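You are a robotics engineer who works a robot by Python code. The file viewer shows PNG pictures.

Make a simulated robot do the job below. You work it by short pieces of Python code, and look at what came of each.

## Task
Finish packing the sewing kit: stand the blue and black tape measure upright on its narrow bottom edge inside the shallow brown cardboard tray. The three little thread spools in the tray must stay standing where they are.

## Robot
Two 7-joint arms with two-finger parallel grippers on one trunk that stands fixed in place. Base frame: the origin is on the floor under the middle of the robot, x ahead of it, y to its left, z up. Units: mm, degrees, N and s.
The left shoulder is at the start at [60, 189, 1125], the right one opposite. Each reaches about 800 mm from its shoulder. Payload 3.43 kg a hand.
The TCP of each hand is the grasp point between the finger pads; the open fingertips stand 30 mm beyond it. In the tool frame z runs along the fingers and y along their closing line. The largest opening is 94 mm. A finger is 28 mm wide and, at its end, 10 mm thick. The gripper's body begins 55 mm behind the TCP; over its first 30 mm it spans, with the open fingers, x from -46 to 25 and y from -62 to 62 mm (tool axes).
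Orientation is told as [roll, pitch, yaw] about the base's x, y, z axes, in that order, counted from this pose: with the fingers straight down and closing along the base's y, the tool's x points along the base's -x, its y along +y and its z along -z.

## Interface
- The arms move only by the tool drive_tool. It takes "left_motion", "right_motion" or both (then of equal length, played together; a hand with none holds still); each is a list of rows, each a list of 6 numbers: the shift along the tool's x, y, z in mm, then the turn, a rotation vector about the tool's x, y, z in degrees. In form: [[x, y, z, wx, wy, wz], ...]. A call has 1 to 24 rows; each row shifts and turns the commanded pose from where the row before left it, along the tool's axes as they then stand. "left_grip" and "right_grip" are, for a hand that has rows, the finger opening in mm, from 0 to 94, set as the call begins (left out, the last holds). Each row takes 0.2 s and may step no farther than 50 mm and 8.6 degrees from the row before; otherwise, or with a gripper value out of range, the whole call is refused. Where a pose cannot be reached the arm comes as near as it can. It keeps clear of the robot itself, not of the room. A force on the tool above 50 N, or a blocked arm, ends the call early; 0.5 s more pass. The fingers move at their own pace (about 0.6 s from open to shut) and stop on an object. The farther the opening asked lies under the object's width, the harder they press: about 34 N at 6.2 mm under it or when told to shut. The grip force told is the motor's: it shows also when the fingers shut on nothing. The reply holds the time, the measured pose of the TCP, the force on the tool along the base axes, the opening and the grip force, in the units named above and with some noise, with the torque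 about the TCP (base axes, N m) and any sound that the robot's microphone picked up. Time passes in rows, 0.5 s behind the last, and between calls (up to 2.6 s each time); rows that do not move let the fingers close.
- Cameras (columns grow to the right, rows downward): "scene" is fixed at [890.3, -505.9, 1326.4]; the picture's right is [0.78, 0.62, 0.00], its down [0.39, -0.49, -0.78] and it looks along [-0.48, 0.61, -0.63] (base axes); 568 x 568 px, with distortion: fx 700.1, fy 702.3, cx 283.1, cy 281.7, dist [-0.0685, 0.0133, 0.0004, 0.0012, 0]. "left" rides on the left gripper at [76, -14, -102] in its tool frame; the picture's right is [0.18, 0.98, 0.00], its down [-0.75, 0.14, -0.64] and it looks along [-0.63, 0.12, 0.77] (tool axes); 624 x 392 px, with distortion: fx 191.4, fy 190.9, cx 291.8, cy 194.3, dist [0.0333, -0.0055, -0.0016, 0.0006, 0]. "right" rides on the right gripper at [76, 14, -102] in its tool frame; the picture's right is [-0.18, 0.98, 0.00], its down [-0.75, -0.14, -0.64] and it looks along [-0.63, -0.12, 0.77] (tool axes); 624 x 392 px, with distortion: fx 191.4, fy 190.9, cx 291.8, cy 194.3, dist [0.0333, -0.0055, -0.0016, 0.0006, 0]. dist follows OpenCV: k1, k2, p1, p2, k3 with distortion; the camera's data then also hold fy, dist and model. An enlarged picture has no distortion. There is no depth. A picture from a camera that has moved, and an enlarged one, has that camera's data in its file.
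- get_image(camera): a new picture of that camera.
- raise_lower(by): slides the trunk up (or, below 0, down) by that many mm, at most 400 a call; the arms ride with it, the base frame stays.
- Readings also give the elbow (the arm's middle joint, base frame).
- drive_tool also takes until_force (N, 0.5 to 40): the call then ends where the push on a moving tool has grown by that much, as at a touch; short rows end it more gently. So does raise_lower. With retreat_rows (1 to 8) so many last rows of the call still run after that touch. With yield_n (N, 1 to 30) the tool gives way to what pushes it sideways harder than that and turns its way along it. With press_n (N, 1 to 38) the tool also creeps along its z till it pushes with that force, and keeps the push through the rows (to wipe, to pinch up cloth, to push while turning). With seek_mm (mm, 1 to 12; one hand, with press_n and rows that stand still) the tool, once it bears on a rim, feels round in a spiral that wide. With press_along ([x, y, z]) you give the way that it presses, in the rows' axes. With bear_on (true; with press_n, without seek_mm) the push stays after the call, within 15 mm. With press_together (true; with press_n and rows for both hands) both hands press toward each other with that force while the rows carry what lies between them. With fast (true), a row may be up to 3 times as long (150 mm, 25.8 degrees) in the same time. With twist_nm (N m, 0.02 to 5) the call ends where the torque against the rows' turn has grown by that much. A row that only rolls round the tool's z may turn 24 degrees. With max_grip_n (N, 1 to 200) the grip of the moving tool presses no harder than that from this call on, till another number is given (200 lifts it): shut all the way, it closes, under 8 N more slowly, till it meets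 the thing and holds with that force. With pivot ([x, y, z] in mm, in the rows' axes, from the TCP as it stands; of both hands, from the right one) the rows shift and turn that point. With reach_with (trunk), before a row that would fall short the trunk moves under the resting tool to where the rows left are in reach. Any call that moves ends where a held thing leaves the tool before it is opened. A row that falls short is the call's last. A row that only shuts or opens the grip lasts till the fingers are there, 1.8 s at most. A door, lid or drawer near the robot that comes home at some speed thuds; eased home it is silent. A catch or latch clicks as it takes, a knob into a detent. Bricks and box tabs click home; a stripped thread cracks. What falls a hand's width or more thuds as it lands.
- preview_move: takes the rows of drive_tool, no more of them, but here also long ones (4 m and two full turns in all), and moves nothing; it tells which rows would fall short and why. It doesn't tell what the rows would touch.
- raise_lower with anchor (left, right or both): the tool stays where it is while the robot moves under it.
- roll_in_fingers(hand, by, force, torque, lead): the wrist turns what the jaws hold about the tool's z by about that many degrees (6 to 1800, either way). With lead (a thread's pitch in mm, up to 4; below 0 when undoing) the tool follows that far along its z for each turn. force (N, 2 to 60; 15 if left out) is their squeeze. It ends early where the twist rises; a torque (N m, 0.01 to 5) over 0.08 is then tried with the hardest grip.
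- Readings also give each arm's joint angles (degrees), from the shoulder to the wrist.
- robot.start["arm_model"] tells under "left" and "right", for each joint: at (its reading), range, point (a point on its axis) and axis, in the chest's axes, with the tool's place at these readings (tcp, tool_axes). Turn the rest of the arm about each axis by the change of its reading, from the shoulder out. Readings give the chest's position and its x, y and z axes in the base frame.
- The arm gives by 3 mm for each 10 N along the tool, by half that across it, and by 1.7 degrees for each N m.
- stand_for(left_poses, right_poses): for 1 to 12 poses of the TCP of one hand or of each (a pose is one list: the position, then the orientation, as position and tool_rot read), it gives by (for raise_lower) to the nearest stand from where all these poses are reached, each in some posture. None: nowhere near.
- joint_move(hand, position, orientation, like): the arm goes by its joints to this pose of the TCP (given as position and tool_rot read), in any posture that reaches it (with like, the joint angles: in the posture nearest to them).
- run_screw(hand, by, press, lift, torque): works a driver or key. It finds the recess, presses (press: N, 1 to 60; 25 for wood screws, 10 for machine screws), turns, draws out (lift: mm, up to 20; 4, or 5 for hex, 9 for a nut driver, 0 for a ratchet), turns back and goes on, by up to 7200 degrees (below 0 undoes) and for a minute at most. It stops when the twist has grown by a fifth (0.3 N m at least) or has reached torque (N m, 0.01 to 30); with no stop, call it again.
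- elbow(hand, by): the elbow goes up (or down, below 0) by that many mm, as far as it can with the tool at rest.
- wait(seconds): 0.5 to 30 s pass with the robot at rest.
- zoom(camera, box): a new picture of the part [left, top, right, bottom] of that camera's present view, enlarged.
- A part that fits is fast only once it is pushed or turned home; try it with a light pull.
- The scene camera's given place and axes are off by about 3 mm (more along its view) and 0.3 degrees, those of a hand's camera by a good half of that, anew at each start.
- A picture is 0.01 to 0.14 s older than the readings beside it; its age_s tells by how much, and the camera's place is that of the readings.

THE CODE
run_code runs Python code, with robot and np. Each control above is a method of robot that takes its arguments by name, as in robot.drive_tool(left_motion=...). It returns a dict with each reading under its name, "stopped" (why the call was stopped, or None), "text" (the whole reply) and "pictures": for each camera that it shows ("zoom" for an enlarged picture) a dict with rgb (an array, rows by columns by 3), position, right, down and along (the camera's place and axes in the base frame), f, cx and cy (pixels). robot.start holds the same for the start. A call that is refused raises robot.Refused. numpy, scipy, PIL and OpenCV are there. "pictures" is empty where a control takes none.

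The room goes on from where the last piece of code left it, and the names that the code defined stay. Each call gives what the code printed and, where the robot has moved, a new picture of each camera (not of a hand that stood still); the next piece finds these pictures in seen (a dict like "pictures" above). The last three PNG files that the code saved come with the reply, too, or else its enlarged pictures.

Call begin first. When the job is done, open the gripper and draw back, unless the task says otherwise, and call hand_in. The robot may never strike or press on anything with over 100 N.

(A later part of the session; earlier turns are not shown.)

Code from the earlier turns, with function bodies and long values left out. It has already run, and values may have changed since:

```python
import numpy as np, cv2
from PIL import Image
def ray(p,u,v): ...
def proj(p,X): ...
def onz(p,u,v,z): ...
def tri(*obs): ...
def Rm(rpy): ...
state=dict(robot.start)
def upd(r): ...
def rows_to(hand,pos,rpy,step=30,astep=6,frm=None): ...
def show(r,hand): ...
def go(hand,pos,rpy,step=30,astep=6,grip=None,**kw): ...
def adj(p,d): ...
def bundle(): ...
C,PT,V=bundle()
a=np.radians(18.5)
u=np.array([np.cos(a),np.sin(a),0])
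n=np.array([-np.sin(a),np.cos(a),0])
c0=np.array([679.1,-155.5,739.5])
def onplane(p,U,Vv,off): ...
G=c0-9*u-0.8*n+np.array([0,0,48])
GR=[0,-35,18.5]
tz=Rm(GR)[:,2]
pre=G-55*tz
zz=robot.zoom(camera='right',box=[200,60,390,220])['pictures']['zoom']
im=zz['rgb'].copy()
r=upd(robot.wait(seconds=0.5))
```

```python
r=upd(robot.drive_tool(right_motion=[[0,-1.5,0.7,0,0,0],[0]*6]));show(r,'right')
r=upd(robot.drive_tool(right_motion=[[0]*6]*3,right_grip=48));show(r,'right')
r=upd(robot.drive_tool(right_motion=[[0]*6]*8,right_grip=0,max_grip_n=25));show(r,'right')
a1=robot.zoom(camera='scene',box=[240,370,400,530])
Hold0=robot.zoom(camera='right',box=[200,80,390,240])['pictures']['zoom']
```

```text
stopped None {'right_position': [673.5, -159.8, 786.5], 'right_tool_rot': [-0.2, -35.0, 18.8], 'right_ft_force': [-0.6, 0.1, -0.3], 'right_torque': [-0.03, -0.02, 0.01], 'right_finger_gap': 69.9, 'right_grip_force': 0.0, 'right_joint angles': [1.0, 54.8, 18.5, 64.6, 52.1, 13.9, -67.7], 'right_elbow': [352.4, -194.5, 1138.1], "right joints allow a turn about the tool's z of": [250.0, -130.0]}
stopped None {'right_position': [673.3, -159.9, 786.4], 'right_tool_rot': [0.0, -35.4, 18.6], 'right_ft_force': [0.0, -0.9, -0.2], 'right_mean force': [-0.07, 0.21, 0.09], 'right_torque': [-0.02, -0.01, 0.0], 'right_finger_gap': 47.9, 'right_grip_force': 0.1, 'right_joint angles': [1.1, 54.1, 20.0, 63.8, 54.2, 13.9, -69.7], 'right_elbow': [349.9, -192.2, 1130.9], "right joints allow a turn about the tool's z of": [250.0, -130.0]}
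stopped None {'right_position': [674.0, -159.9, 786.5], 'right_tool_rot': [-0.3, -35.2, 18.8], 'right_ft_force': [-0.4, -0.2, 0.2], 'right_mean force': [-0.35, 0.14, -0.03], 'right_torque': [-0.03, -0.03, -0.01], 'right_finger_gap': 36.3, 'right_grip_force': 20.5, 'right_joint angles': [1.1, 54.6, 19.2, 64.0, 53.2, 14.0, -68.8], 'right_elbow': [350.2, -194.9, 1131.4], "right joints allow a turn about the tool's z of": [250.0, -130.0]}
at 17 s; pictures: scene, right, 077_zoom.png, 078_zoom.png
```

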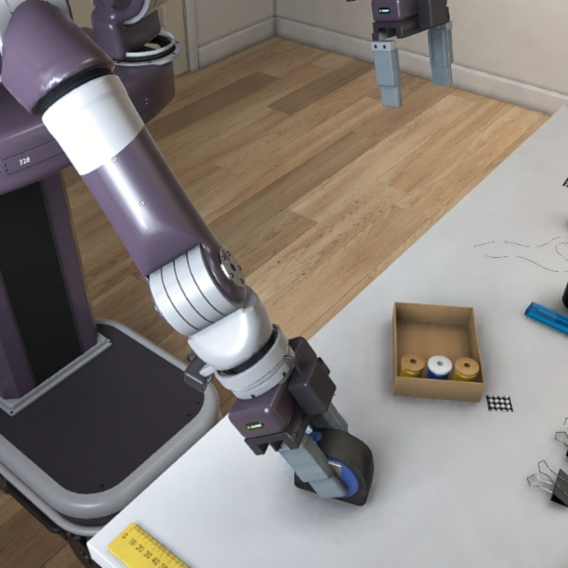

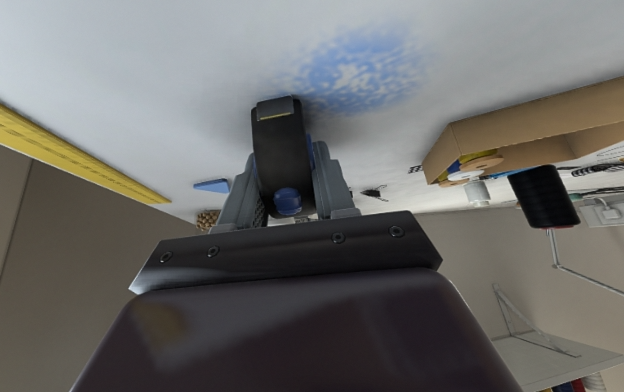

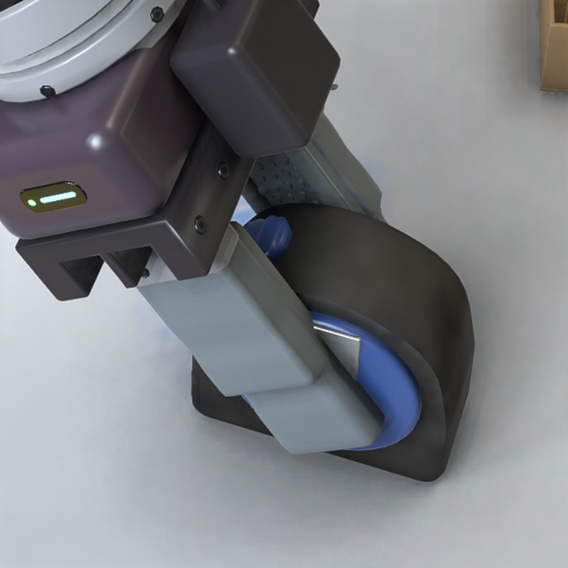

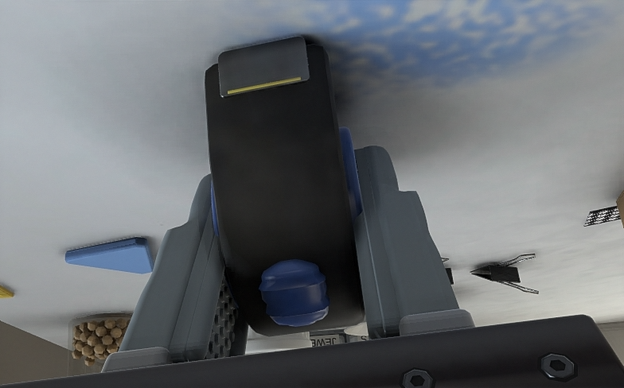

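```python
Sg=a1['pictures']['zoom']
gp=np.array(state['right_position']);gr=list(state['right_tool_rot'])
Sg_=adj(Sg,C['s']);H0=adj(Hold0,C['r'])
print('hookL',onz(H0,221,96,753.2).round(1),'hookR',onz(H0,309,80,753.2).round(1))
print('clipB',onz(Sg_,360,338,799.7).round(1), 'before',onz(Sg_,360,325,799.7).round(1))
r=go('right',gp+[0,0,20],gr,step=5)
r=go('right',gp+[0,0,85],gr,step=13)
r=upd(robot.wait(seconds=1));show(r,'right')
a1=robot.zoom(camera='scene',box=[240,300,420,480])
Hold1=robot.zoom(camera='right',box=[200,80,390,240])['pictures']['zoom']
```

```text
hookL [ 652.  -180.7  753.2] hookR [ 645.3 -160.   753.2]
clipB [ 697.9 -173.8  799.7] before [ 695.6 -170.5  799.7]
stopped None {'right_position': [673.7, -162.8, 807.4], 'right_tool_rot': [-0.1, -35.0, 18.8], 'right_ft_force': [-0.2, 0.8, -2.3], 'right_torque': [0.02, 0.06, 0.02], 'right_finger_gap': 36.3, 'right_grip_force': 20.3, 'right_joint angles': [1.1, 53.1, 16.1, 67.1, 48.5, 15.0, -64.0], 'right_elbow': [347.0, -195.1, 1149.5], "right joints allow a turn about the tool's z of": [240.0, -130.0]}
stopped None {'right_position': [673.1, -156.0, 871.0], 'right_tool_rot': [-0.1, -35.1, 18.7], 'right_ft_force': [0.7, 0.2, -2.9], 'right_torque': [-0.06, 0.07, -0.01], 'right_finger_gap': 36.3, 'right_grip_force': 20.1, 'right_joint angles': [0.6, 48.6, 9.3, 72.8, 35.3, 19.0, -49.8], 'right_elbow': [332.3, -191.4, 1187.6], "right joints allow a turn about the tool's z of": [220.0, -130.0]}
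stopped None {'right_position': [673.2, -156.1, 870.8], 'right_tool_rot': [-0.1, -35.1, 18.7], 'right_ft_force': [0.0, 0.2, -2.2], 'right_mean force': [-0.12, -0.08, -2.54], 'right_torque': [0.02, 0.03, 0.0], 'right_finger_gap': 36.3, 'right_grip_force': 20.0, 'right_joint angles': [0.6, 48.6, 9.4, 72.7, 35.5, 18.9, -49.9], 'right_elbow': [332.3, -191.4, 1187.6]}
at 20 s; pictures: scene, right, 083_zoom.png, 084_zoom.png
```

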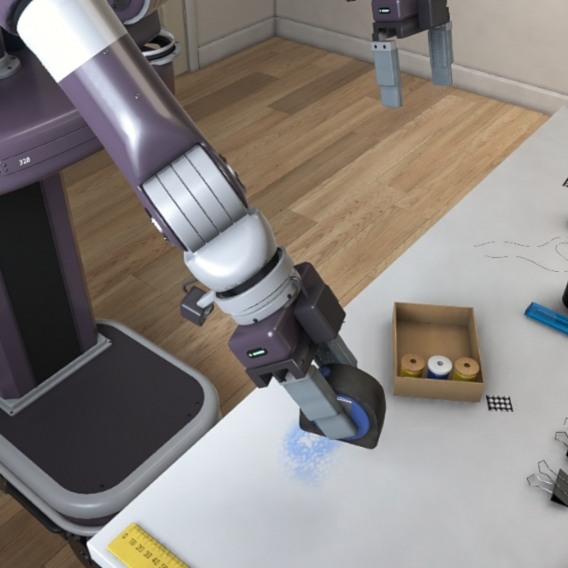

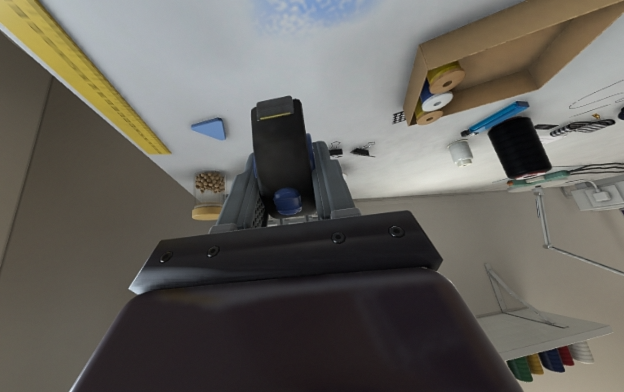

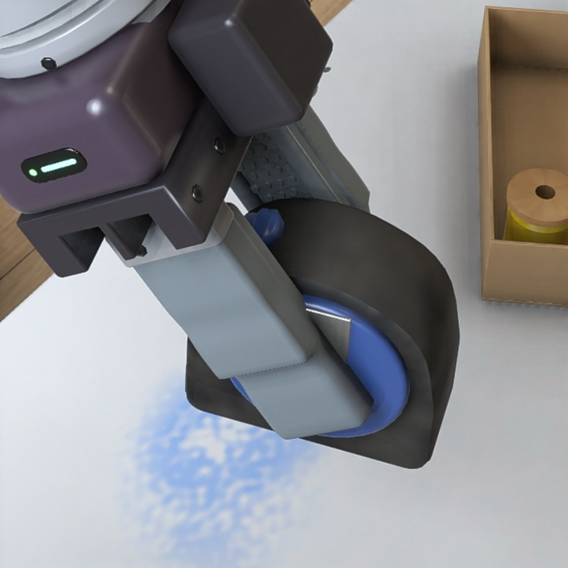

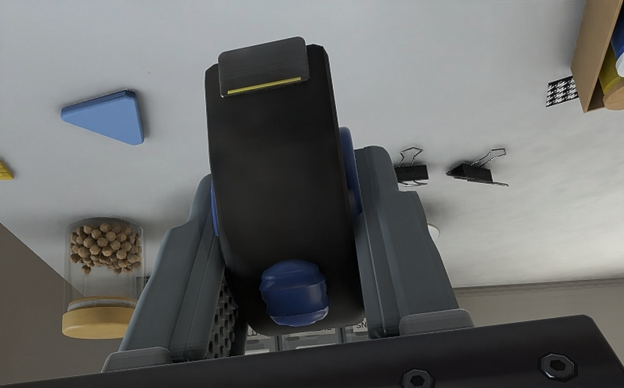

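```python
nm=(PT['rNL']+PT['rNR'])/2;fm=(PT['rFL']+PT['rFR'])/2
m=fm-nm;m[2]=0;Ltray=np.linalg.norm(m);m/=Ltray;s=np.array([m[1],-m[0],0]);yawT=np.degrees(np.arctan2(s[1],s[0]))
cT=nm+79.5*m;T=cT-7.6*s;T[2]=788;TR=[-0.2,-35.2,yawT+0.3]
print(Ltray,yawT,cT,T)
over=T+[0,0,83]
rows=rows_to('right',over,TR,15,3)
print(len(rows),robot.preview_move(right_motion=rows+rows_to('right',T-[0,0,6],TR,15,frm=(over,TR)))['text'])
Lp=[520,290,930];Lr=[0,-15,-50]
print(robot.preview_move(left_motion=rows_to('left',Lp,Lr))['text'])
```

```text
124.29737463954436 31.71039355733831 [665.57989317  70.52613061 768.78814941] [659.11445329  66.53137316 788.        ]
15 every row is in reach
every row is in reach
at 20 s; pictures: scene
```

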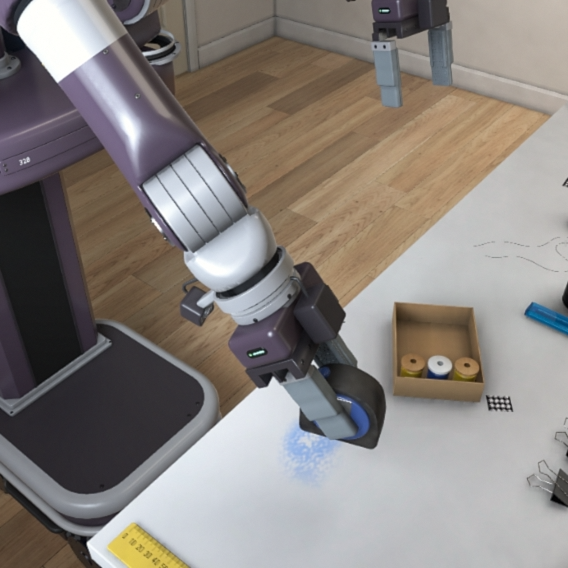

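```python
Lp=[530,290,920];Lr=[0,-27,-52]
t=robot.preview_move(left_motion=rows_to('left',Lp,Lr,20,5))['text'];print(t)
if t.startswith('every'): r=go('left',Lp,Lr,20,5)
r=go('right',over,TR,15,3)
r=upd(robot.wait(seconds=0.7));show(r,'right')
a1=robot.zoom(camera='scene',box=[340,200,550,410])
a2=robot.zoom(camera='right',box=[170,0,430,200])
a3=robot.zoom(camera='left',box=[220,90,370,220])
```

```text
every row is in reach
stopped None {'left_position': [527.9, 288.8, 920.9], 'left_tool_rot': [0.0, -26.8, -51.8], 'left_ft_force': [-0.1, -0.5, -0.7], 'left_torque': [-0.02, 0.04, 0.02], 'left_finger_gap': 94.2, 'left_grip_force': 0.0, 'left_joint angles': [23.0, 27.1, 21.0, 81.7, 35.7, 48.5, -98.5], 'left_elbow': [255.5, 272.1, 1251.4], "left joints allow a turn about the tool's z of": [70.0, -270.0]}
stopped stopped in row 6 (right hand): the held thing left the tool; the commanded pose is now the measured one {'right_position': [668.1, -90.8, 871.0], 'right_tool_rot': [-0.8, -35.1, 22.7], 'right_ft_force': [0.2, -0.1, 1.0], 'right_torque': [-0.04, 0.01, 0.0], 'right_finger_gap': 9.0, 'right_grip_force': 0.0, 'right_joint angles': [-6.4, 48.7, 8.7, 73.4, 30.6, 17.1, -43.0], 'right_elbow': [327.2, -159.5, 1191.0], "right joints allow a turn about the tool's z of": [210.0, -140.0]}
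stopped None {'right_position': [667.4, -88.8, 870.1], 'right_tool_rot': [-0.8, -35.3, 22.5], 'right_ft_force': [0.2, -0.1, -0.7], 'right_mean force': [0.04, -0.39, -0.03], 'right_torque': [0.01, 0.02, -0.03], 'right_finger_gap': 0.0, 'right_grip_force': 26.5, 'right_joint angles': [-6.4, 48.5, 8.9, 73.5, 31.2, 16.8, -43.4], 'right_elbow': [327.2, -159.5, 1191.0]}
at 26 s; pictures: scene, right, left, 093_zoom.png, 094_zoom.png, 095_zoom.png
```

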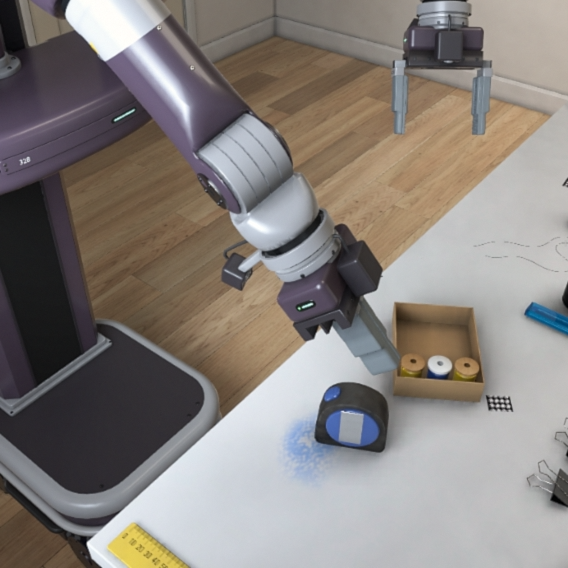

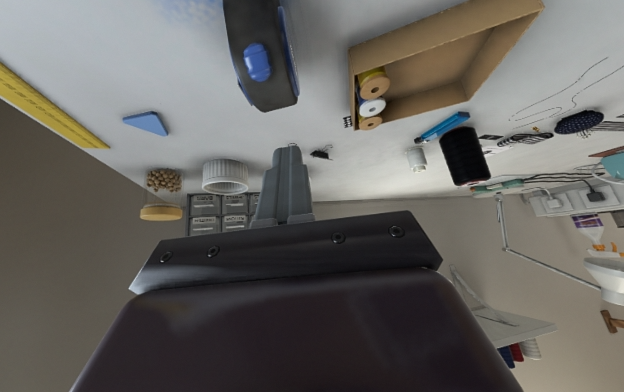

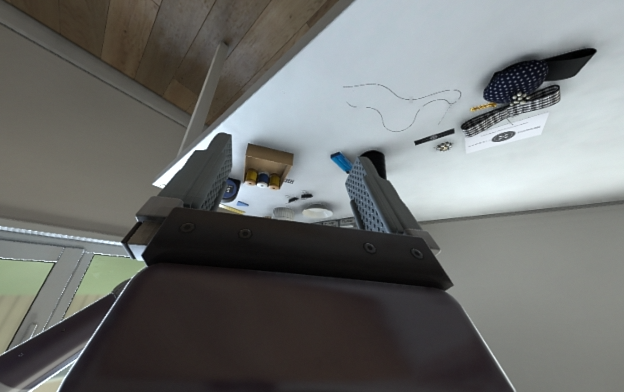

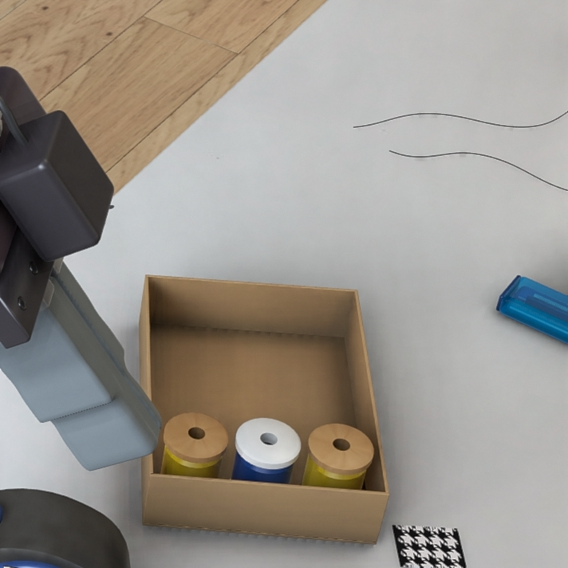

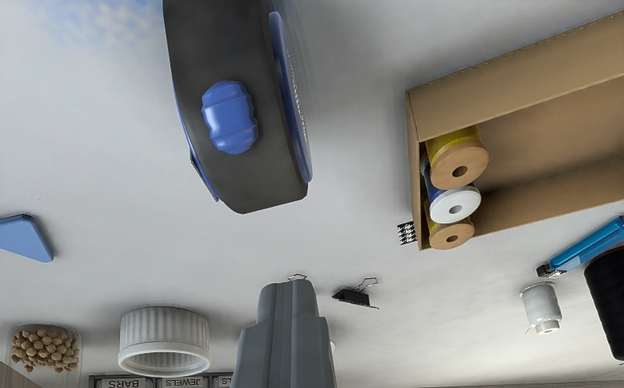

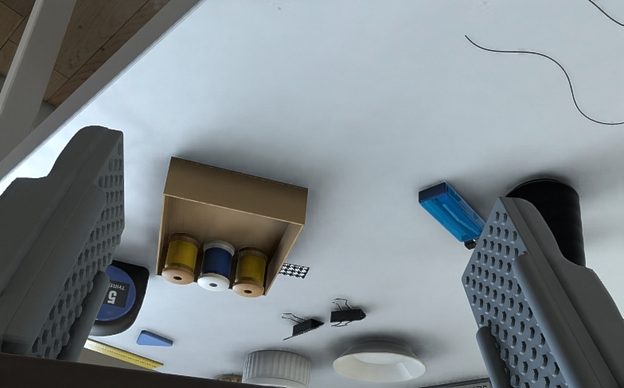

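```python
print(r['text'])
St=adj(a1['pictures']['zoom'],C['s'])
for k,q in [('rFL',(146,275)),('rFR',(359,290)),('rNR',(389,492)),('sp1',(196,433)),('sp2',(269,439)),('sp3',(341,444))]:
    print(k,proj(St,PT[k])[0].round(1),q)
r=go('right',[625,-125,885],[0,-35,25],step=12,grip=80)
S4=robot.zoom(camera='scene',box=[295,360,415,480])['pictures']['zoom']
R4=robot.zoom(camera='right',box=[230,30,370,170])['pictures']['zoom']
L4=robot.zoom(camera='left',box=[200,130,300,220])['pictures']['zoom']
```

```text
time: 25.9
left_position: [528.2, 290.0, 921.0]
left_tool_rot: [0.0, -26.9, -51.8]
left_ft_force: [-0.6, 0.6, 0.5]
left_mean force: [0.06, -0.09, -0.06]
left_torque: [-0.02, -0.04, -0.02]
left_finger_gap: 94.2
left_grip_force: 0.2
left_joint angles: [23.0, 27.1, 21.0, 81.7, 35.6, 48.5, -98.5]
left_elbow: [255.5, 272.1, 1251.4]
right_position: [667.4, -88.8, 870.1]
right_tool_rot: [-0.8, -35.3, 22.5]
right_ft_force: [0.2, -0.1, -0.7]
right_mean force: [0.04, -0.39, -0.03]
right_torque: [0.01, 0.02, -0.03]
right_finger_gap: 0.0
right_grip_force: 26.5
right_joint angles: [-6.4, 48.5, 8.9, 73.5, 31.2, 16.8, -43.4]
right_elbow: [327.2, -159.5, 1191.0]
trunk travel left (down, up): [-602.0, 388.0]
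chest position: [2.0, -0.4, 1029.8]
chest axes: [[1.0, 0.0, -0.0023], [0.0, 1.0, -0.0006], [0.0023, 0.0006, 1.0]]
rFL [145.7 275. ] (146, 275)
rFR [358.3 290. ] (359, 290)
rNR [388.6 493.8] (389, 492)
sp1 [196.3 433. ] (196, 433)
sp2 [268.6 438.9] (269, 439)
sp3 [341.  444.3] (341, 444)
stopped None {'right_position': [624.9, -126.9, 887.6], 'right_tool_rot': [0.3, -35.2, 24.6], 'right_ft_force': [0.4, -0.2, -0.1], 'right_torque': [0.01, 0.0, 0.03], 'right_finger_gap': 79.7, 'right_grip_force': 0.1, 'right_joint angles': [-1.5, 35.1, 19.8, 80.1, 48.8, 18.0, -66.7], 'right_elbow': [302.7, -182.9, 1221.8], "right joints allow a turn about the tool's z of": [240.0, -120.0]}
at 27 s; pictures: scene, right, 098_zoom.png, 099_zoom.png, 100_zoom.png
```

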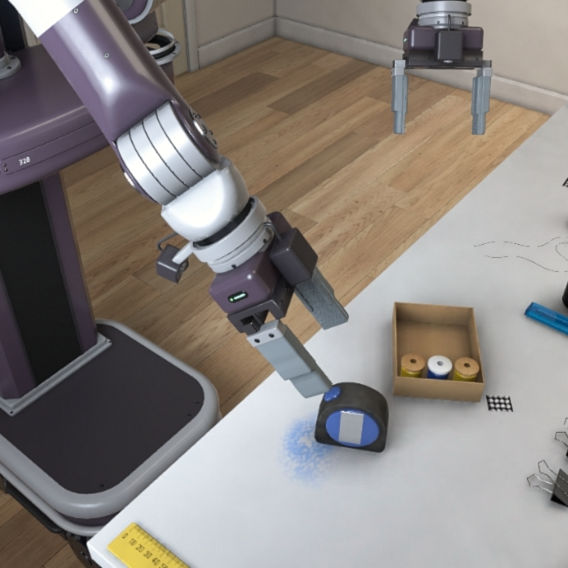

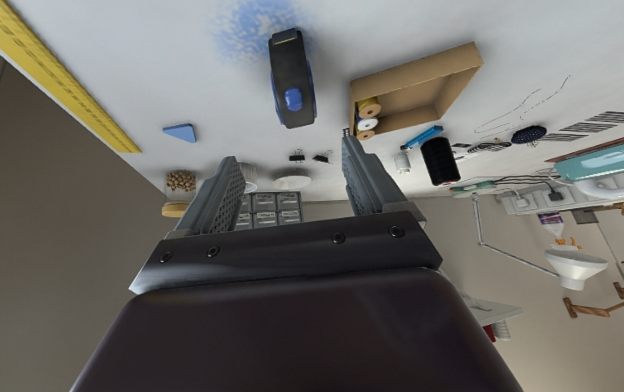

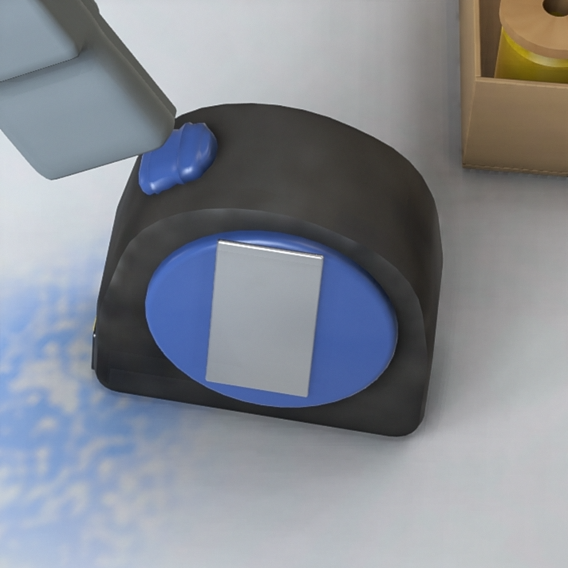

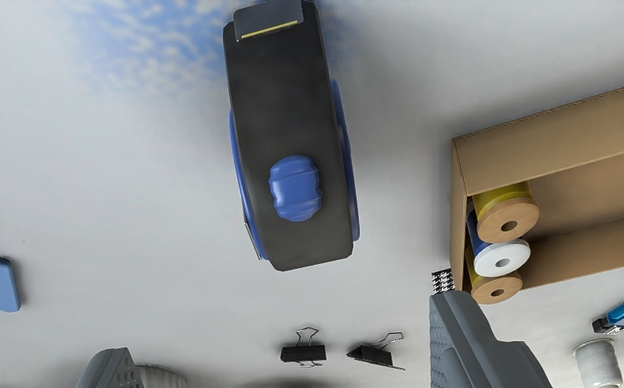

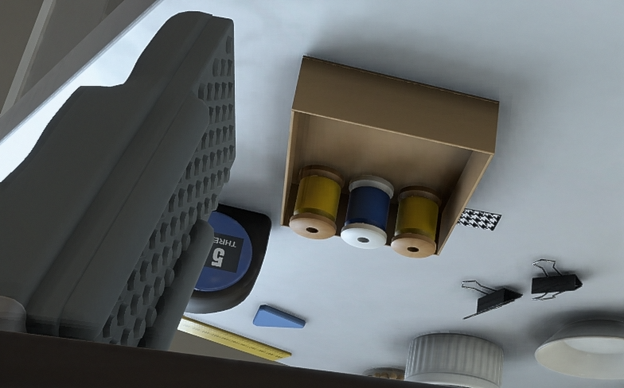

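```python
S4a=adj(S4,C['s']);R4a=adj(R4,C['r'])
print('clipA',tri((S4a,218,241),(R4a,245,223)),onz(S4a,218,241,799.7).round(1))
print('clipB',tri((S4a,323,255),(R4a,260,260)),onz(S4a,323,255,799.7).round(1))
print('btn',tri((S4a,177,157),(R4a,295,188)))
hL=onz(R4a,237,42,753.2);hR=onz(R4a,304,22,753.2);print('hook',hL.round(1),hR.round(1),np.degrees(np.arctan2(*(hR-hL)[1::-1]))-90)
cA=onz(S4a,218,241,799.7);cB=onz(S4a,323,255,799.7);print('clip yaw',np.degrees(np.arctan2(*(cB-cA)[1::-1])))
e1=onz(S4a,130,394,739.5);e2=onz(S4a,390,435,739.5);print('edge yaw',np.degrees(np.arctan2(*(e2-e1)[1::-1])))
for k,q in [('bNL',(452,139)),('rNL',(466,196)),('sp1',(509,226)),('sp2',(502,264))]: print(k,(onz(R4a,*q,PT[k][2])-PT[k]).round(1))
Sc=adj(robot.start['pictures']['scene'],C['s'])
print('table edge',[onz(Sc,*q,739.5).round(0) for q in [(88,543),(220,421),(400,256),(560,110)]])
```

```text
clipA (array([ 661.9, -121.4,  800.9]), [0.7, 0.7]) [ 661.4 -121.4  799.7]
clipB (array([ 681. , -111.5,  801.1]), [0.6, 0.6]) [ 680.5 -111.1  799.7]
btn (array([ 642.7, -109.1,  802.1]), [0.4, 0.4])
hook [ 636.8 -124.4  753.2] [ 626.5 -105.   753.2] 28.006992808678575
clip yaw 28.266913920095398
edge yaw 27.03743919778954
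bNL [2.1 1.7 0. ]
rNL [3.2 2.3 0. ]
sp1 [2.7 2.3 0. ]
sp2 [3.9 3.  0. ]
table edge [array([ 542., -351.,  740.]), array([ 541., -168.,  740.]), array([542., 203., 740.]), array([546., 802., 740.])]
at 27 s; pictures: none, as the robot has not moved
```

```python
a=np.radians(28);u=np.array([np.cos(a),np.sin(a),0]);n=np.array([-np.sin(a),np.cos(a),0]);c0=np.array([661.7,-99.3,739.5])
G=c0-5*u-0.5*n+np.array([0,0,44]);GR=[0,-35,28];tz=Rm(GR)[:,2];pre=G-60*tz
r=upd(robot.wait(seconds=0.5));show(r,'right')
print(G,pre,robot.preview_move(right_motion=rows_to('right',pre,GR,15)+rows_to('right',G,GR,15,frm=(pre,GR)))['text'])
r=go('right',pre,GR,step=10,grip=64)
r=upd(robot.wait(seconds=0.5));show(r,'right')
r=go('right',G-6*tz,GR,step=8,until_force=5)
r=upd(robot.wait(seconds=0.5));show(r,'right')
a1=robot.zoom(camera='scene',box=[260,330,420,490])
a2=robot.zoom(camera='right',box=[200,80,390,240])
```

```text
stopped None {'right_position': [625.0, -126.7, 887.4], 'right_tool_rot': [0.4, -35.0, 24.6], 'right_ft_force': [-0.1, -0.2, -0.1], 'right_mean force': [-0.05, 0.16, 0.0], 'right_torque': [0.0, -0.03, -0.02], 'right_finger_gap': 79.7, 'right_grip_force': 0.1, 'right_joint angles': [-1.5, 35.2, 19.6, 80.2, 48.6, 18.0, -66.4], 'right_elbow': [302.7, -182.9, 1221.8]}
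[ 657.51999782 -102.08883161  783.5       ] [ 627.13372179 -118.24550117  832.64912266] every row is in reach
stopped None {'right_position': [629.3, -117.1, 829.3], 'right_tool_rot': [-0.1, -34.7, 28.3], 'right_ft_force': [-0.9, -0.3, 0.5], 'right_torque': [-0.01, -0.02, -0.03], 'right_finger_gap': 64.0, 'right_grip_force': 0.0, 'right_joint angles': [-1.9, 39.5, 28.0, 71.4, 58.6, 17.2, -79.6], 'right_elbow': [320.7, -179.3, 1182.5], "right joints allow a turn about the tool's z of": [260.0, -120.0]}
stopped None {'right_position': [629.5, -117.1, 829.4], 'right_tool_rot': [-0.1, -34.7, 28.3], 'right_ft_force': [0.0, -0.1, 0.5], 'right_mean force': [-0.37, 0.09, 0.19], 'right_torque': [0.0, -0.03, 0.02], 'right_finger_gap': 64.0, 'right_grip_force': 0.0, 'right_joint angles': [-1.9, 39.5, 28.0, 71.4, 58.6, 17.2, -79.6], 'right_elbow': [320.7, -179.3, 1182.5]}
stopped None {'right_position': [653.7, -103.5, 790.3], 'right_tool_rot': [0.0, -35.0, 27.8], 'right_ft_force': [-0.5, 0.3, 0.1], 'right_torque': [-0.05, -0.02, 0.0], 'right_finger_gap': 64.0, 'right_grip_force': 0.1, 'right_joint angles': [-3.5, 49.4, 25.9, 63.4, 58.5, 16.2, -77.8], 'right_elbow': [344.6, -173.4, 1141.9], "right joints allow a turn about the tool's z of": [260.0, -120.0]}
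stopped None {'right_position': [652.7, -103.5, 790.6], 'right_tool_rot': [0.0, -35.0, 27.8], 'right_ft_force': [1.1, 0.6, -0.3], 'right_mean force': [0.64, 0.35, 0.04], 'right_torque': [0.0, -0.03, -0.02], 'right_finger_gap': 64.0, 'right_grip_force': 0.1, 'right_joint angles': [-3.6, 49.4, 26.0, 63.3, 58.6, 16.1, -77.8], 'right_elbow': [341.3, -170.5, 1140.6]}
at 33 s; pictures: scene, right, 108_zoom.png, 109_zoom.png
```

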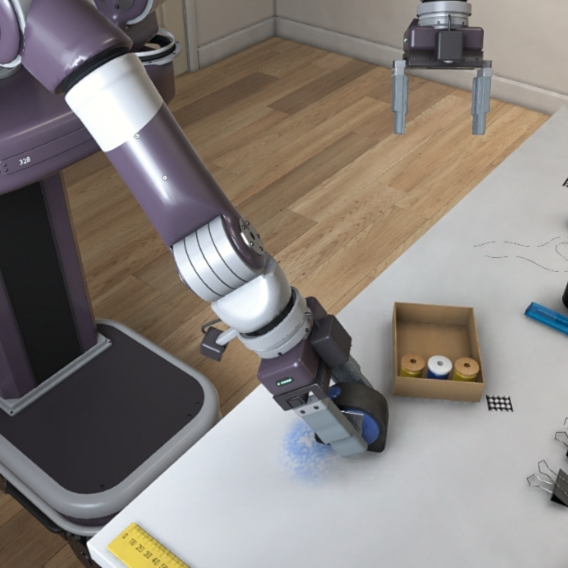

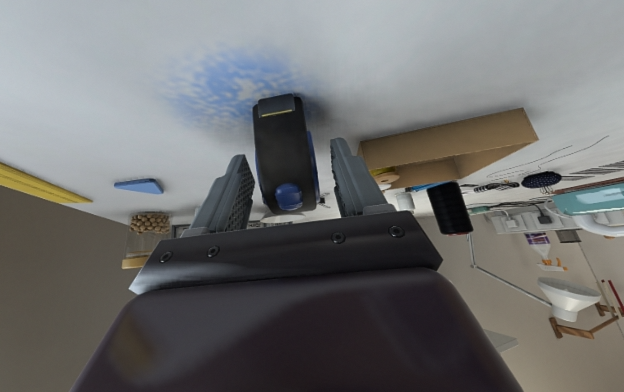

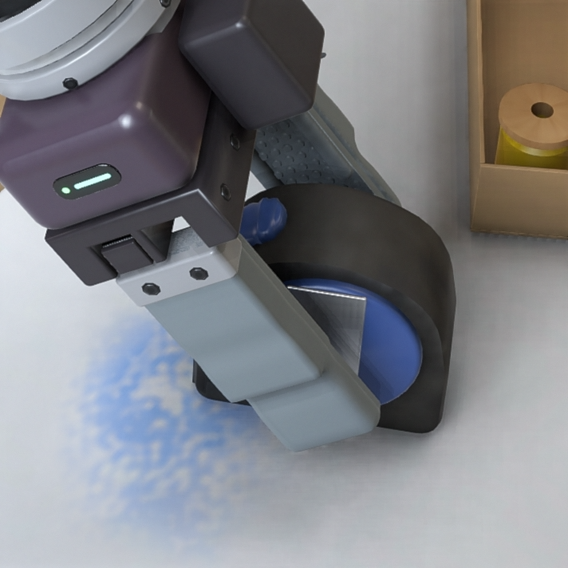

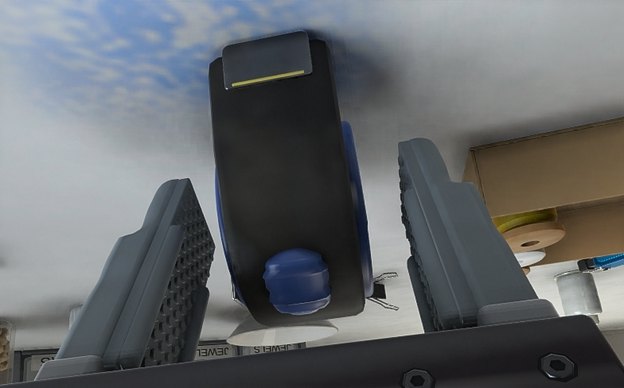

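```python
r=upd(robot.drive_tool(right_motion=[[-0.5,0.5,3.5,0,0,0],[-0.5,0.2,3.5,0,0,0],[0]*6],until_force=5));show(r,'right')
r=upd(robot.drive_tool(right_motion=[[0]*6]*3,right_grip=46));show(r,'right')
r=upd(robot.drive_tool(right_motion=[[0]*6]*6,right_grip=0,max_grip_n=20));show(r,'right')
r=upd(robot.drive_tool(right_motion=[[0]*6]*5,right_grip=0,max_grip_n=200));show(r,'right')
Sg=robot.zoom(camera='scene',box=[260,330,420,490])['pictures']['zoom']
Hold0=robot.zoom(camera='right',box=[200,80,390,240])['pictures']['zoom']
gp=np.array(state['right_position']);gr=list(state['right_tool_rot'])
```

```text
stopped None {'right_position': [657.2, -99.1, 784.3], 'right_tool_rot': [0.2, -34.8, 27.8], 'right_ft_force': [0.0, -0.1, -0.7], 'right_torque': [-0.02, -0.01, 0.02], 'right_finger_gap': 64.0, 'right_grip_force': 0.2, 'right_joint angles': [-3.8, 51.3, 24.9, 62.4, 57.7, 16.1, -76.7], 'right_elbow': [347.9, -170.1, 1133.4], "right joints allow a turn about the tool's z of": [260.0, -120.0]}
stopped None {'right_position': [657.1, -98.9, 784.7], 'right_tool_rot': [0.1, -35.2, 27.8], 'right_ft_force': [-0.4, -0.2, -1.0], 'right_mean force': [0.05, 0.0, 0.17], 'right_torque': [0.02, 0.02, 0.02], 'right_finger_gap': 45.6, 'right_grip_force': 0.1, 'right_joint angles': [-3.8, 50.9, 25.6, 62.0, 58.6, 16.1, -77.6], 'right_elbow': [346.5, -170.4, 1133.5], "right joints allow a turn about the tool's z of": [260.0, -120.0]}
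stopped None {'right_position': [657.6, -99.4, 784.8], 'right_tool_rot': [0.0, -35.1, 27.8], 'right_ft_force': [-0.1, -0.2, -0.1], 'right_mean force': [-0.09, -0.19, 0.12], 'right_torque': [-0.01, -0.04, 0.01], 'right_finger_gap': 36.2, 'right_grip_force': 19.4, 'right_joint angles': [-3.8, 51.2, 25.1, 62.2, 57.9, 16.1, -77.0], 'right_elbow': [345.0, -168.4, 1132.9], "right joints allow a turn about the tool's z of": [260.0, -120.0]}
stopped None {'right_position': [657.4, -99.4, 784.8], 'right_tool_rot': [0.0, -35.1, 27.8], 'right_ft_force': [-0.7, -0.4, 0.0], 'right_mean force': [-0.16, 0.37, 0.01], 'right_torque': [-0.02, -0.03, 0.03], 'right_finger_gap': 35.9, 'right_grip_force': 33.4, 'right_joint angles': [-3.8, 51.1, 25.2, 62.2, 58.0, 16.0, -77.1], 'right_elbow': [345.6, -170.2, 1132.5], "right joints allow a turn about the tool's z of": [260.0, -120.0]}
at 38 s; pictures: scene, right, 115_zoom.png, 116_zoom.png
```

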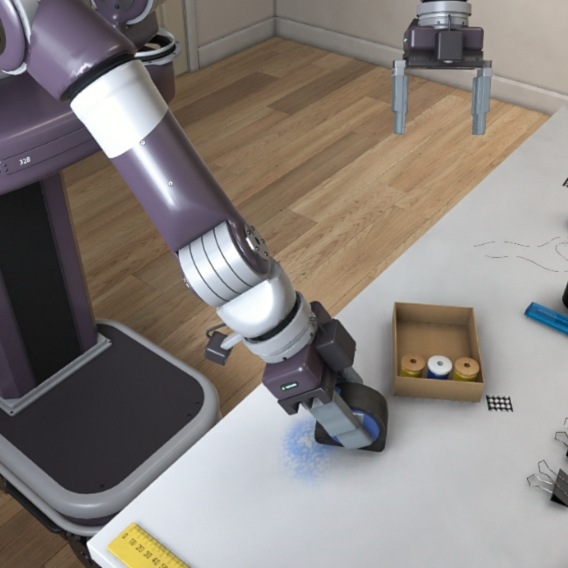

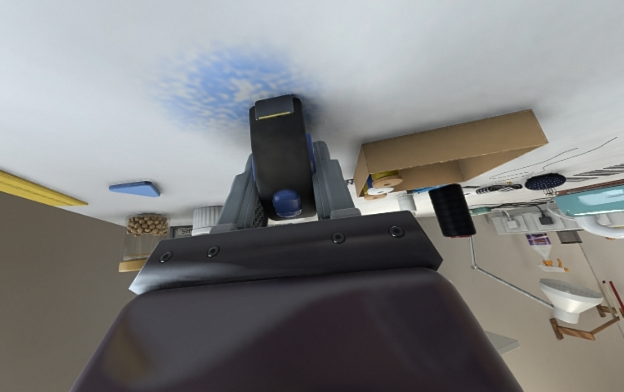

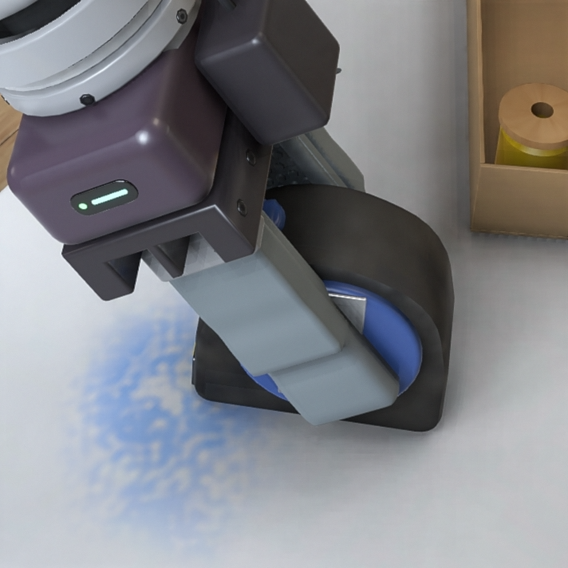

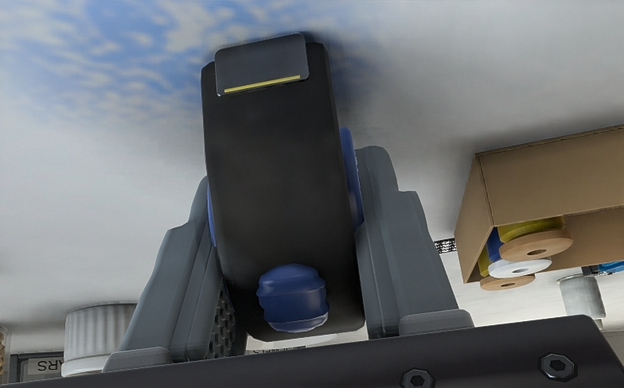

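```python
def tcp_for(S_,M_,h):
    p=nm+S_*s+M_*m-3.3*s+1.9*m;p[2]=gp[2]+h;return p
TR=[0,-35.1,yawT-0.2]
cmd=[gp.copy(),list(gr)]
def gc(pos,rpy,step=8,astep=1.5,tail=0,**kw):
    rows=rows_to('right',pos,rpy,step,astep,frm=cmd)+[[0]*6]*tail
    r=upd(robot.drive_tool(right_motion=rows,**kw))
    if r['stopped']: cmd[:]=[np.array(r['right_position']),list(r['right_tool_rot'])]
    else: cmd[:]=[np.array(pos,float),list(rpy)]
    print('stopped',r['stopped'],'aim',np.round(pos,1),'at',r['right_position'],r['right_tool_rot'],'F',r.get('right_mean force',r['right_ft_force']),'gap',r['right_finger_gap'],r['right_grip_force'],[k for k in r if 'reach' in k or 'sound' in k])
    return r
W=[(gp+[0,0,12],gr),(tcp_for(-102,-60,12),TR),(tcp_for(-102,62,12),TR),(tcp_for(-102,62,45),TR),(tcp_for(0,79.5,45),TR),(tcp_for(0,79.5,-3),TR)]
rows=[];f=cmd
for w in W: rows+=rows_to('right',w[0],w[1],40,8,frm=f);f=w
print(len(rows),robot.preview_move(right_motion=rows)['text'])
r=gc(*W[0],step=4,tail=5)
if not r['stopped']: r=gc(*W[1],step=4,tail=3)
if not r['stopped']: r=gc(*W[2],step=7,tail=3)
Hold1=robot.zoom(camera='right',box=[200,80,390,240])['pictures']['zoom']
```

```text
12 every row is in reach
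stopped None aim [657.4 -99.4 796.8] at [657.0, -101.4, 797.5] [0.0, -34.9, 27.8] F [-0.01, 0.26, -2.76] gap 35.9 33.4 []
stopped None aim [ 648.3 -101.9  796.8] at [647.1, -103.1, 797.6] [0.1, -35.3, 31.5] F [0.34, 0.15, -2.8] gap 35.9 33.5 []
stopped None aim [584.2   1.9 796.8] at [584.3, 1.4, 797.5] [0.0, -35.1, 31.6] F [-0.14, 0.17, -2.47] gap 35.9 33.9 []
at 45 s; pictures: scene, right, 122_zoom.png
```

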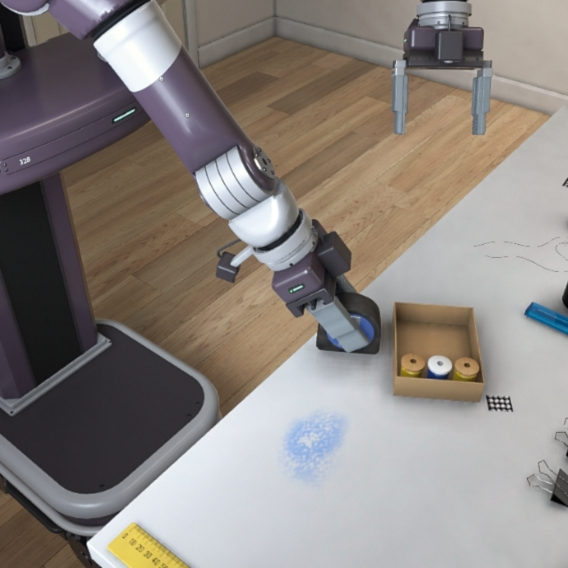

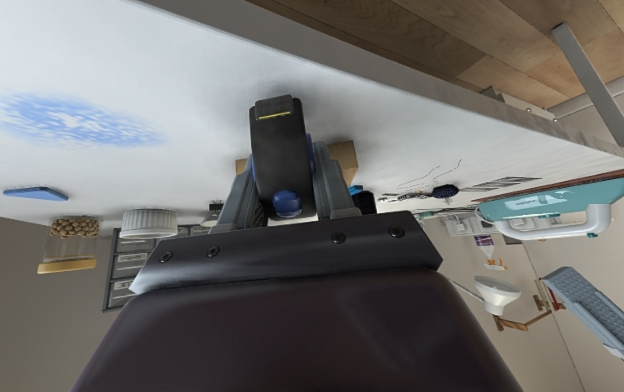

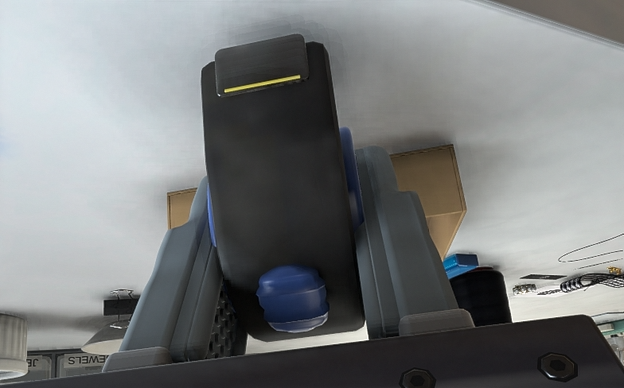

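```python
r=gc(*W[3],step=6,tail=2)
if not r['stopped']: r=gc(*W[4],step=7,tail=4)
Sa=robot.zoom(camera='scene',box=[360,250,520,410])['pictures']['zoom']
Ra=robot.zoom(camera='right',box=[170,30,430,230])['pictures']['zoom']
La=robot.zoom(camera='left',box=[220,125,320,215])['pictures']['zoom']
```

```text
stopped None aim [584.2   1.9 829.8] at [582.9, 1.6, 829.5] [0.0, -35.2, 31.5] F [0.2, 0.12, -2.46] gap 35.9 32.8 []
stopped None aim [661.8  70.4 829.8] at [660.4, 69.2, 831.9] [0.0, -35.2, 31.5] F [0.17, 0.21, -2.37] gap 35.9 33.7 []
at 51 s; pictures: scene, right, 126_zoom.png, 127_zoom.png, 128_zoom.png
```

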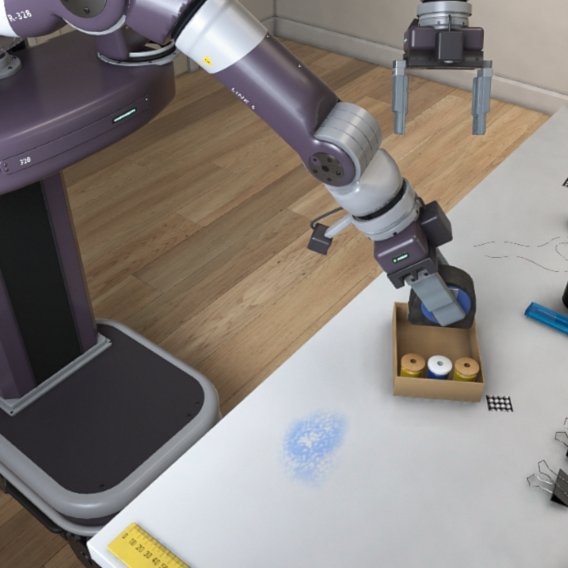

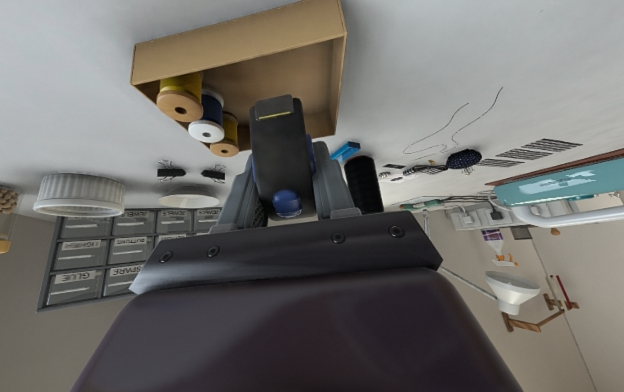

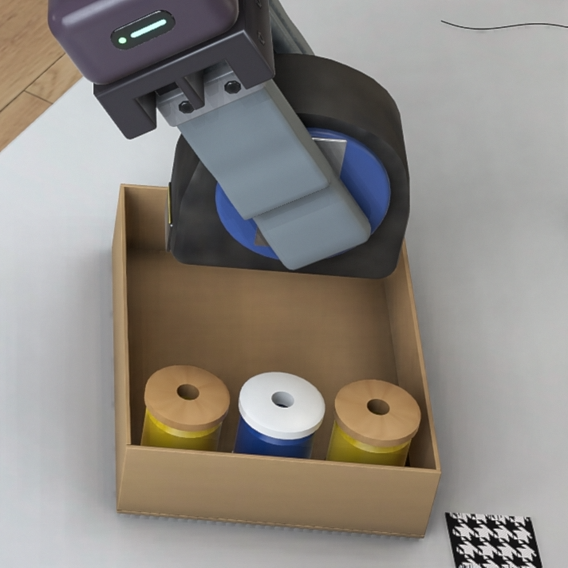

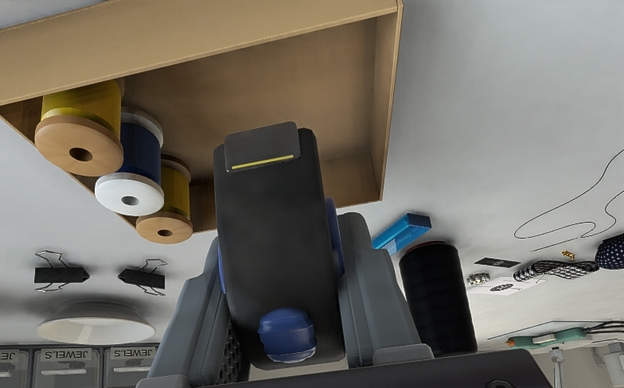

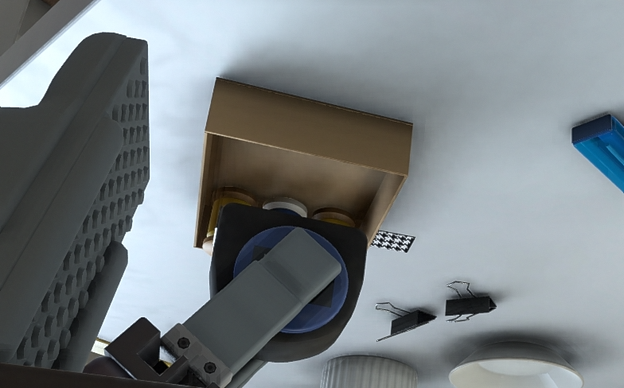

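```python
def tc(P): d=np.array(P)-nm;return (round(float(d@s),1),round(float(d@m),1),round(float(P[2]-739.5),1))
h=state['right_position'][2]-gp[2]
Saa=adj(Sa,C['s']);Raa=adj(Ra,C['r']);Laa=adj(La,C['l'])
print('scene corners',tc(onz(Saa,173,255,739.5+h+3)),tc(onz(Saa,398,268,739.5+h+3)),'clipB',tc(onz(Saa,346,140,799.7+h)))
print('right hook',tc(onz(Raa,227,173,753.2+h)),tc(onz(Raa,300,158,753.2+h)))
print('right tray',tc(onz(Raa,382,201,768.8)),tc(onz(Raa,402,9,768.8)),'spools',tc(onz(Raa,80,154,776.5)),tc(onz(Raa,130,201,776.5)),tc(onz(Raa,165,233,776.5)))
print('left corners',tc(onz(Laa,221,208,739.5+h+3)),tc(onz(Laa,367,236,739.5+h+3)),'tray',tc(onz(Laa,205,131,768.8)),tc(onz(Laa,408,176,768.8)))
print('TCP',tc(state['right_position']))
```

```text
scene corners (-33.9, 66.1, 50.1) (37.7, 68.0, 50.1) clipB (11.7, 60.5, 107.3)
right hook (-32.6, 69.1, 60.8) (-32.9, 91.0, 60.8)
right tray (52.4, 124.9, 29.3) (-44.0, 124.1, 29.3) spools (-26.1, 15.7, 37.0) (3.9, 15.7, 37.0) (33.3, 16.1, 37.0)
left corners (-34.4, 94.2, 50.1) (36.4, 96.6, 50.1) tray (-47.3, 124.0, 29.3) (47.4, 124.9, 29.3)
TCP (-5.1, 81.1, 92.4)
at 51 s; pictures: none, as the robot has not moved
```

```python
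r=gc(tcp_for(0,78.5,10),TR,step=4,tail=3,until_force=3)
Sa=robot.zoom(camera='scene',box=[360,250,520,410])['pictures']['zoom']
Ra=robot.zoom(camera='right',box=[130,30,430,230])['pictures']['zoom']
La=robot.zoom(camera='left',box=[220,125,320,215])['pictures']['zoom']
print(tc(state['right_position']))
```

```text
stopped None aim [662.3  69.6 794.8] at [662.6, 67.5, 794.3] [0.0, -35.2, 31.6] F [-0.26, -0.27, -2.83] gap 35.9 33.4 []
(-4.1, 78.5, 54.8)
at 54 s; pictures: scene, right, 131_zoom.png, 132_zoom.png, 133_zoom.png
```

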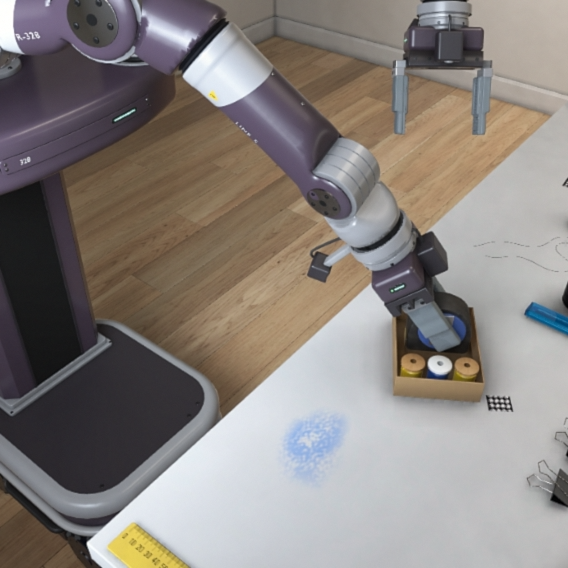

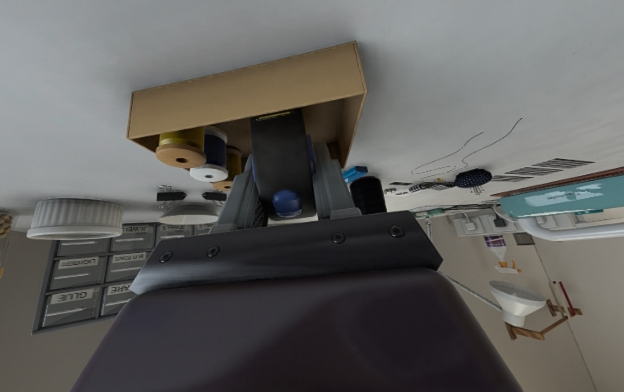

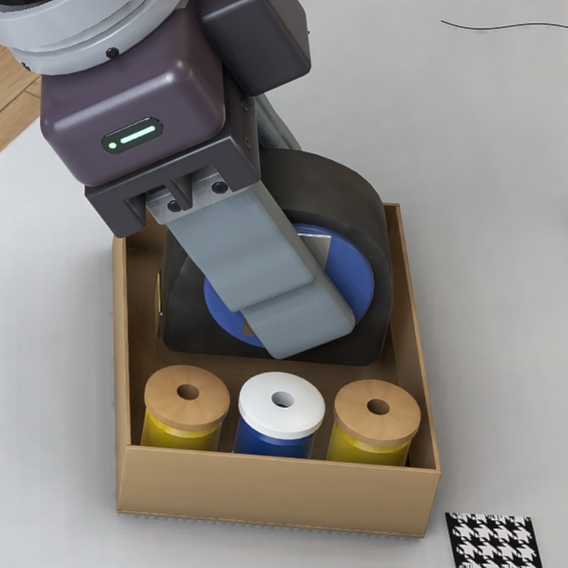

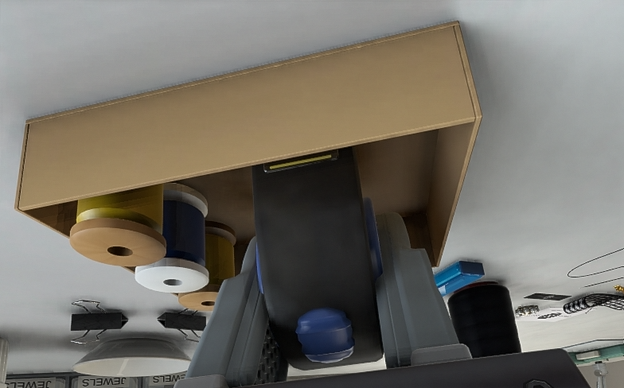

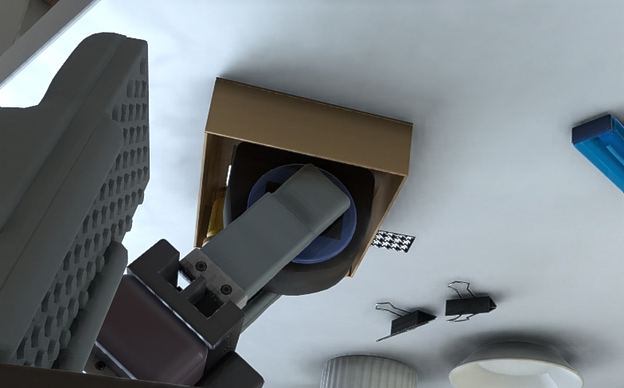

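```python
r=gc(tcp_for(0,79,-3),TR,step=1,until_force=3)
r=upd(robot.wait(seconds=0.8));show(r,'right');print(tc(state['right_position']))
```

```text
stopped stopped in row 14 (right hand): the force on the tool changed by as much as was asked; the commanded pose now lies on the row's line, as far along as the tool got aim [662.   70.  781.8] at [662.8, 69.5, 786.3] [-0.1, -35.2, 31.6] F [0.0, 0.1, -2.5] gap 35.9 34.2 []
stopped None {'right_position': [663.0, 69.8, 786.4], 'right_tool_rot': [-0.1, -35.2, 31.4], 'right_ft_force': [-0.3, 0.7, -3.8], 'right_mean force': [0.08, -0.04, -1.99], 'right_torque': [0.0, 0.05, 0.0], 'right_finger_gap': 35.9, 'right_grip_force': 33.5, 'right_joint angles': [-21.3, 70.8, -2.4, 63.2, 23.6, 14.8, -31.3], 'right_elbow': [348.6, -74.9, 1108.3]}
(-2.6, 80.2, 46.9)
at 58 s; pictures: scene, right
```

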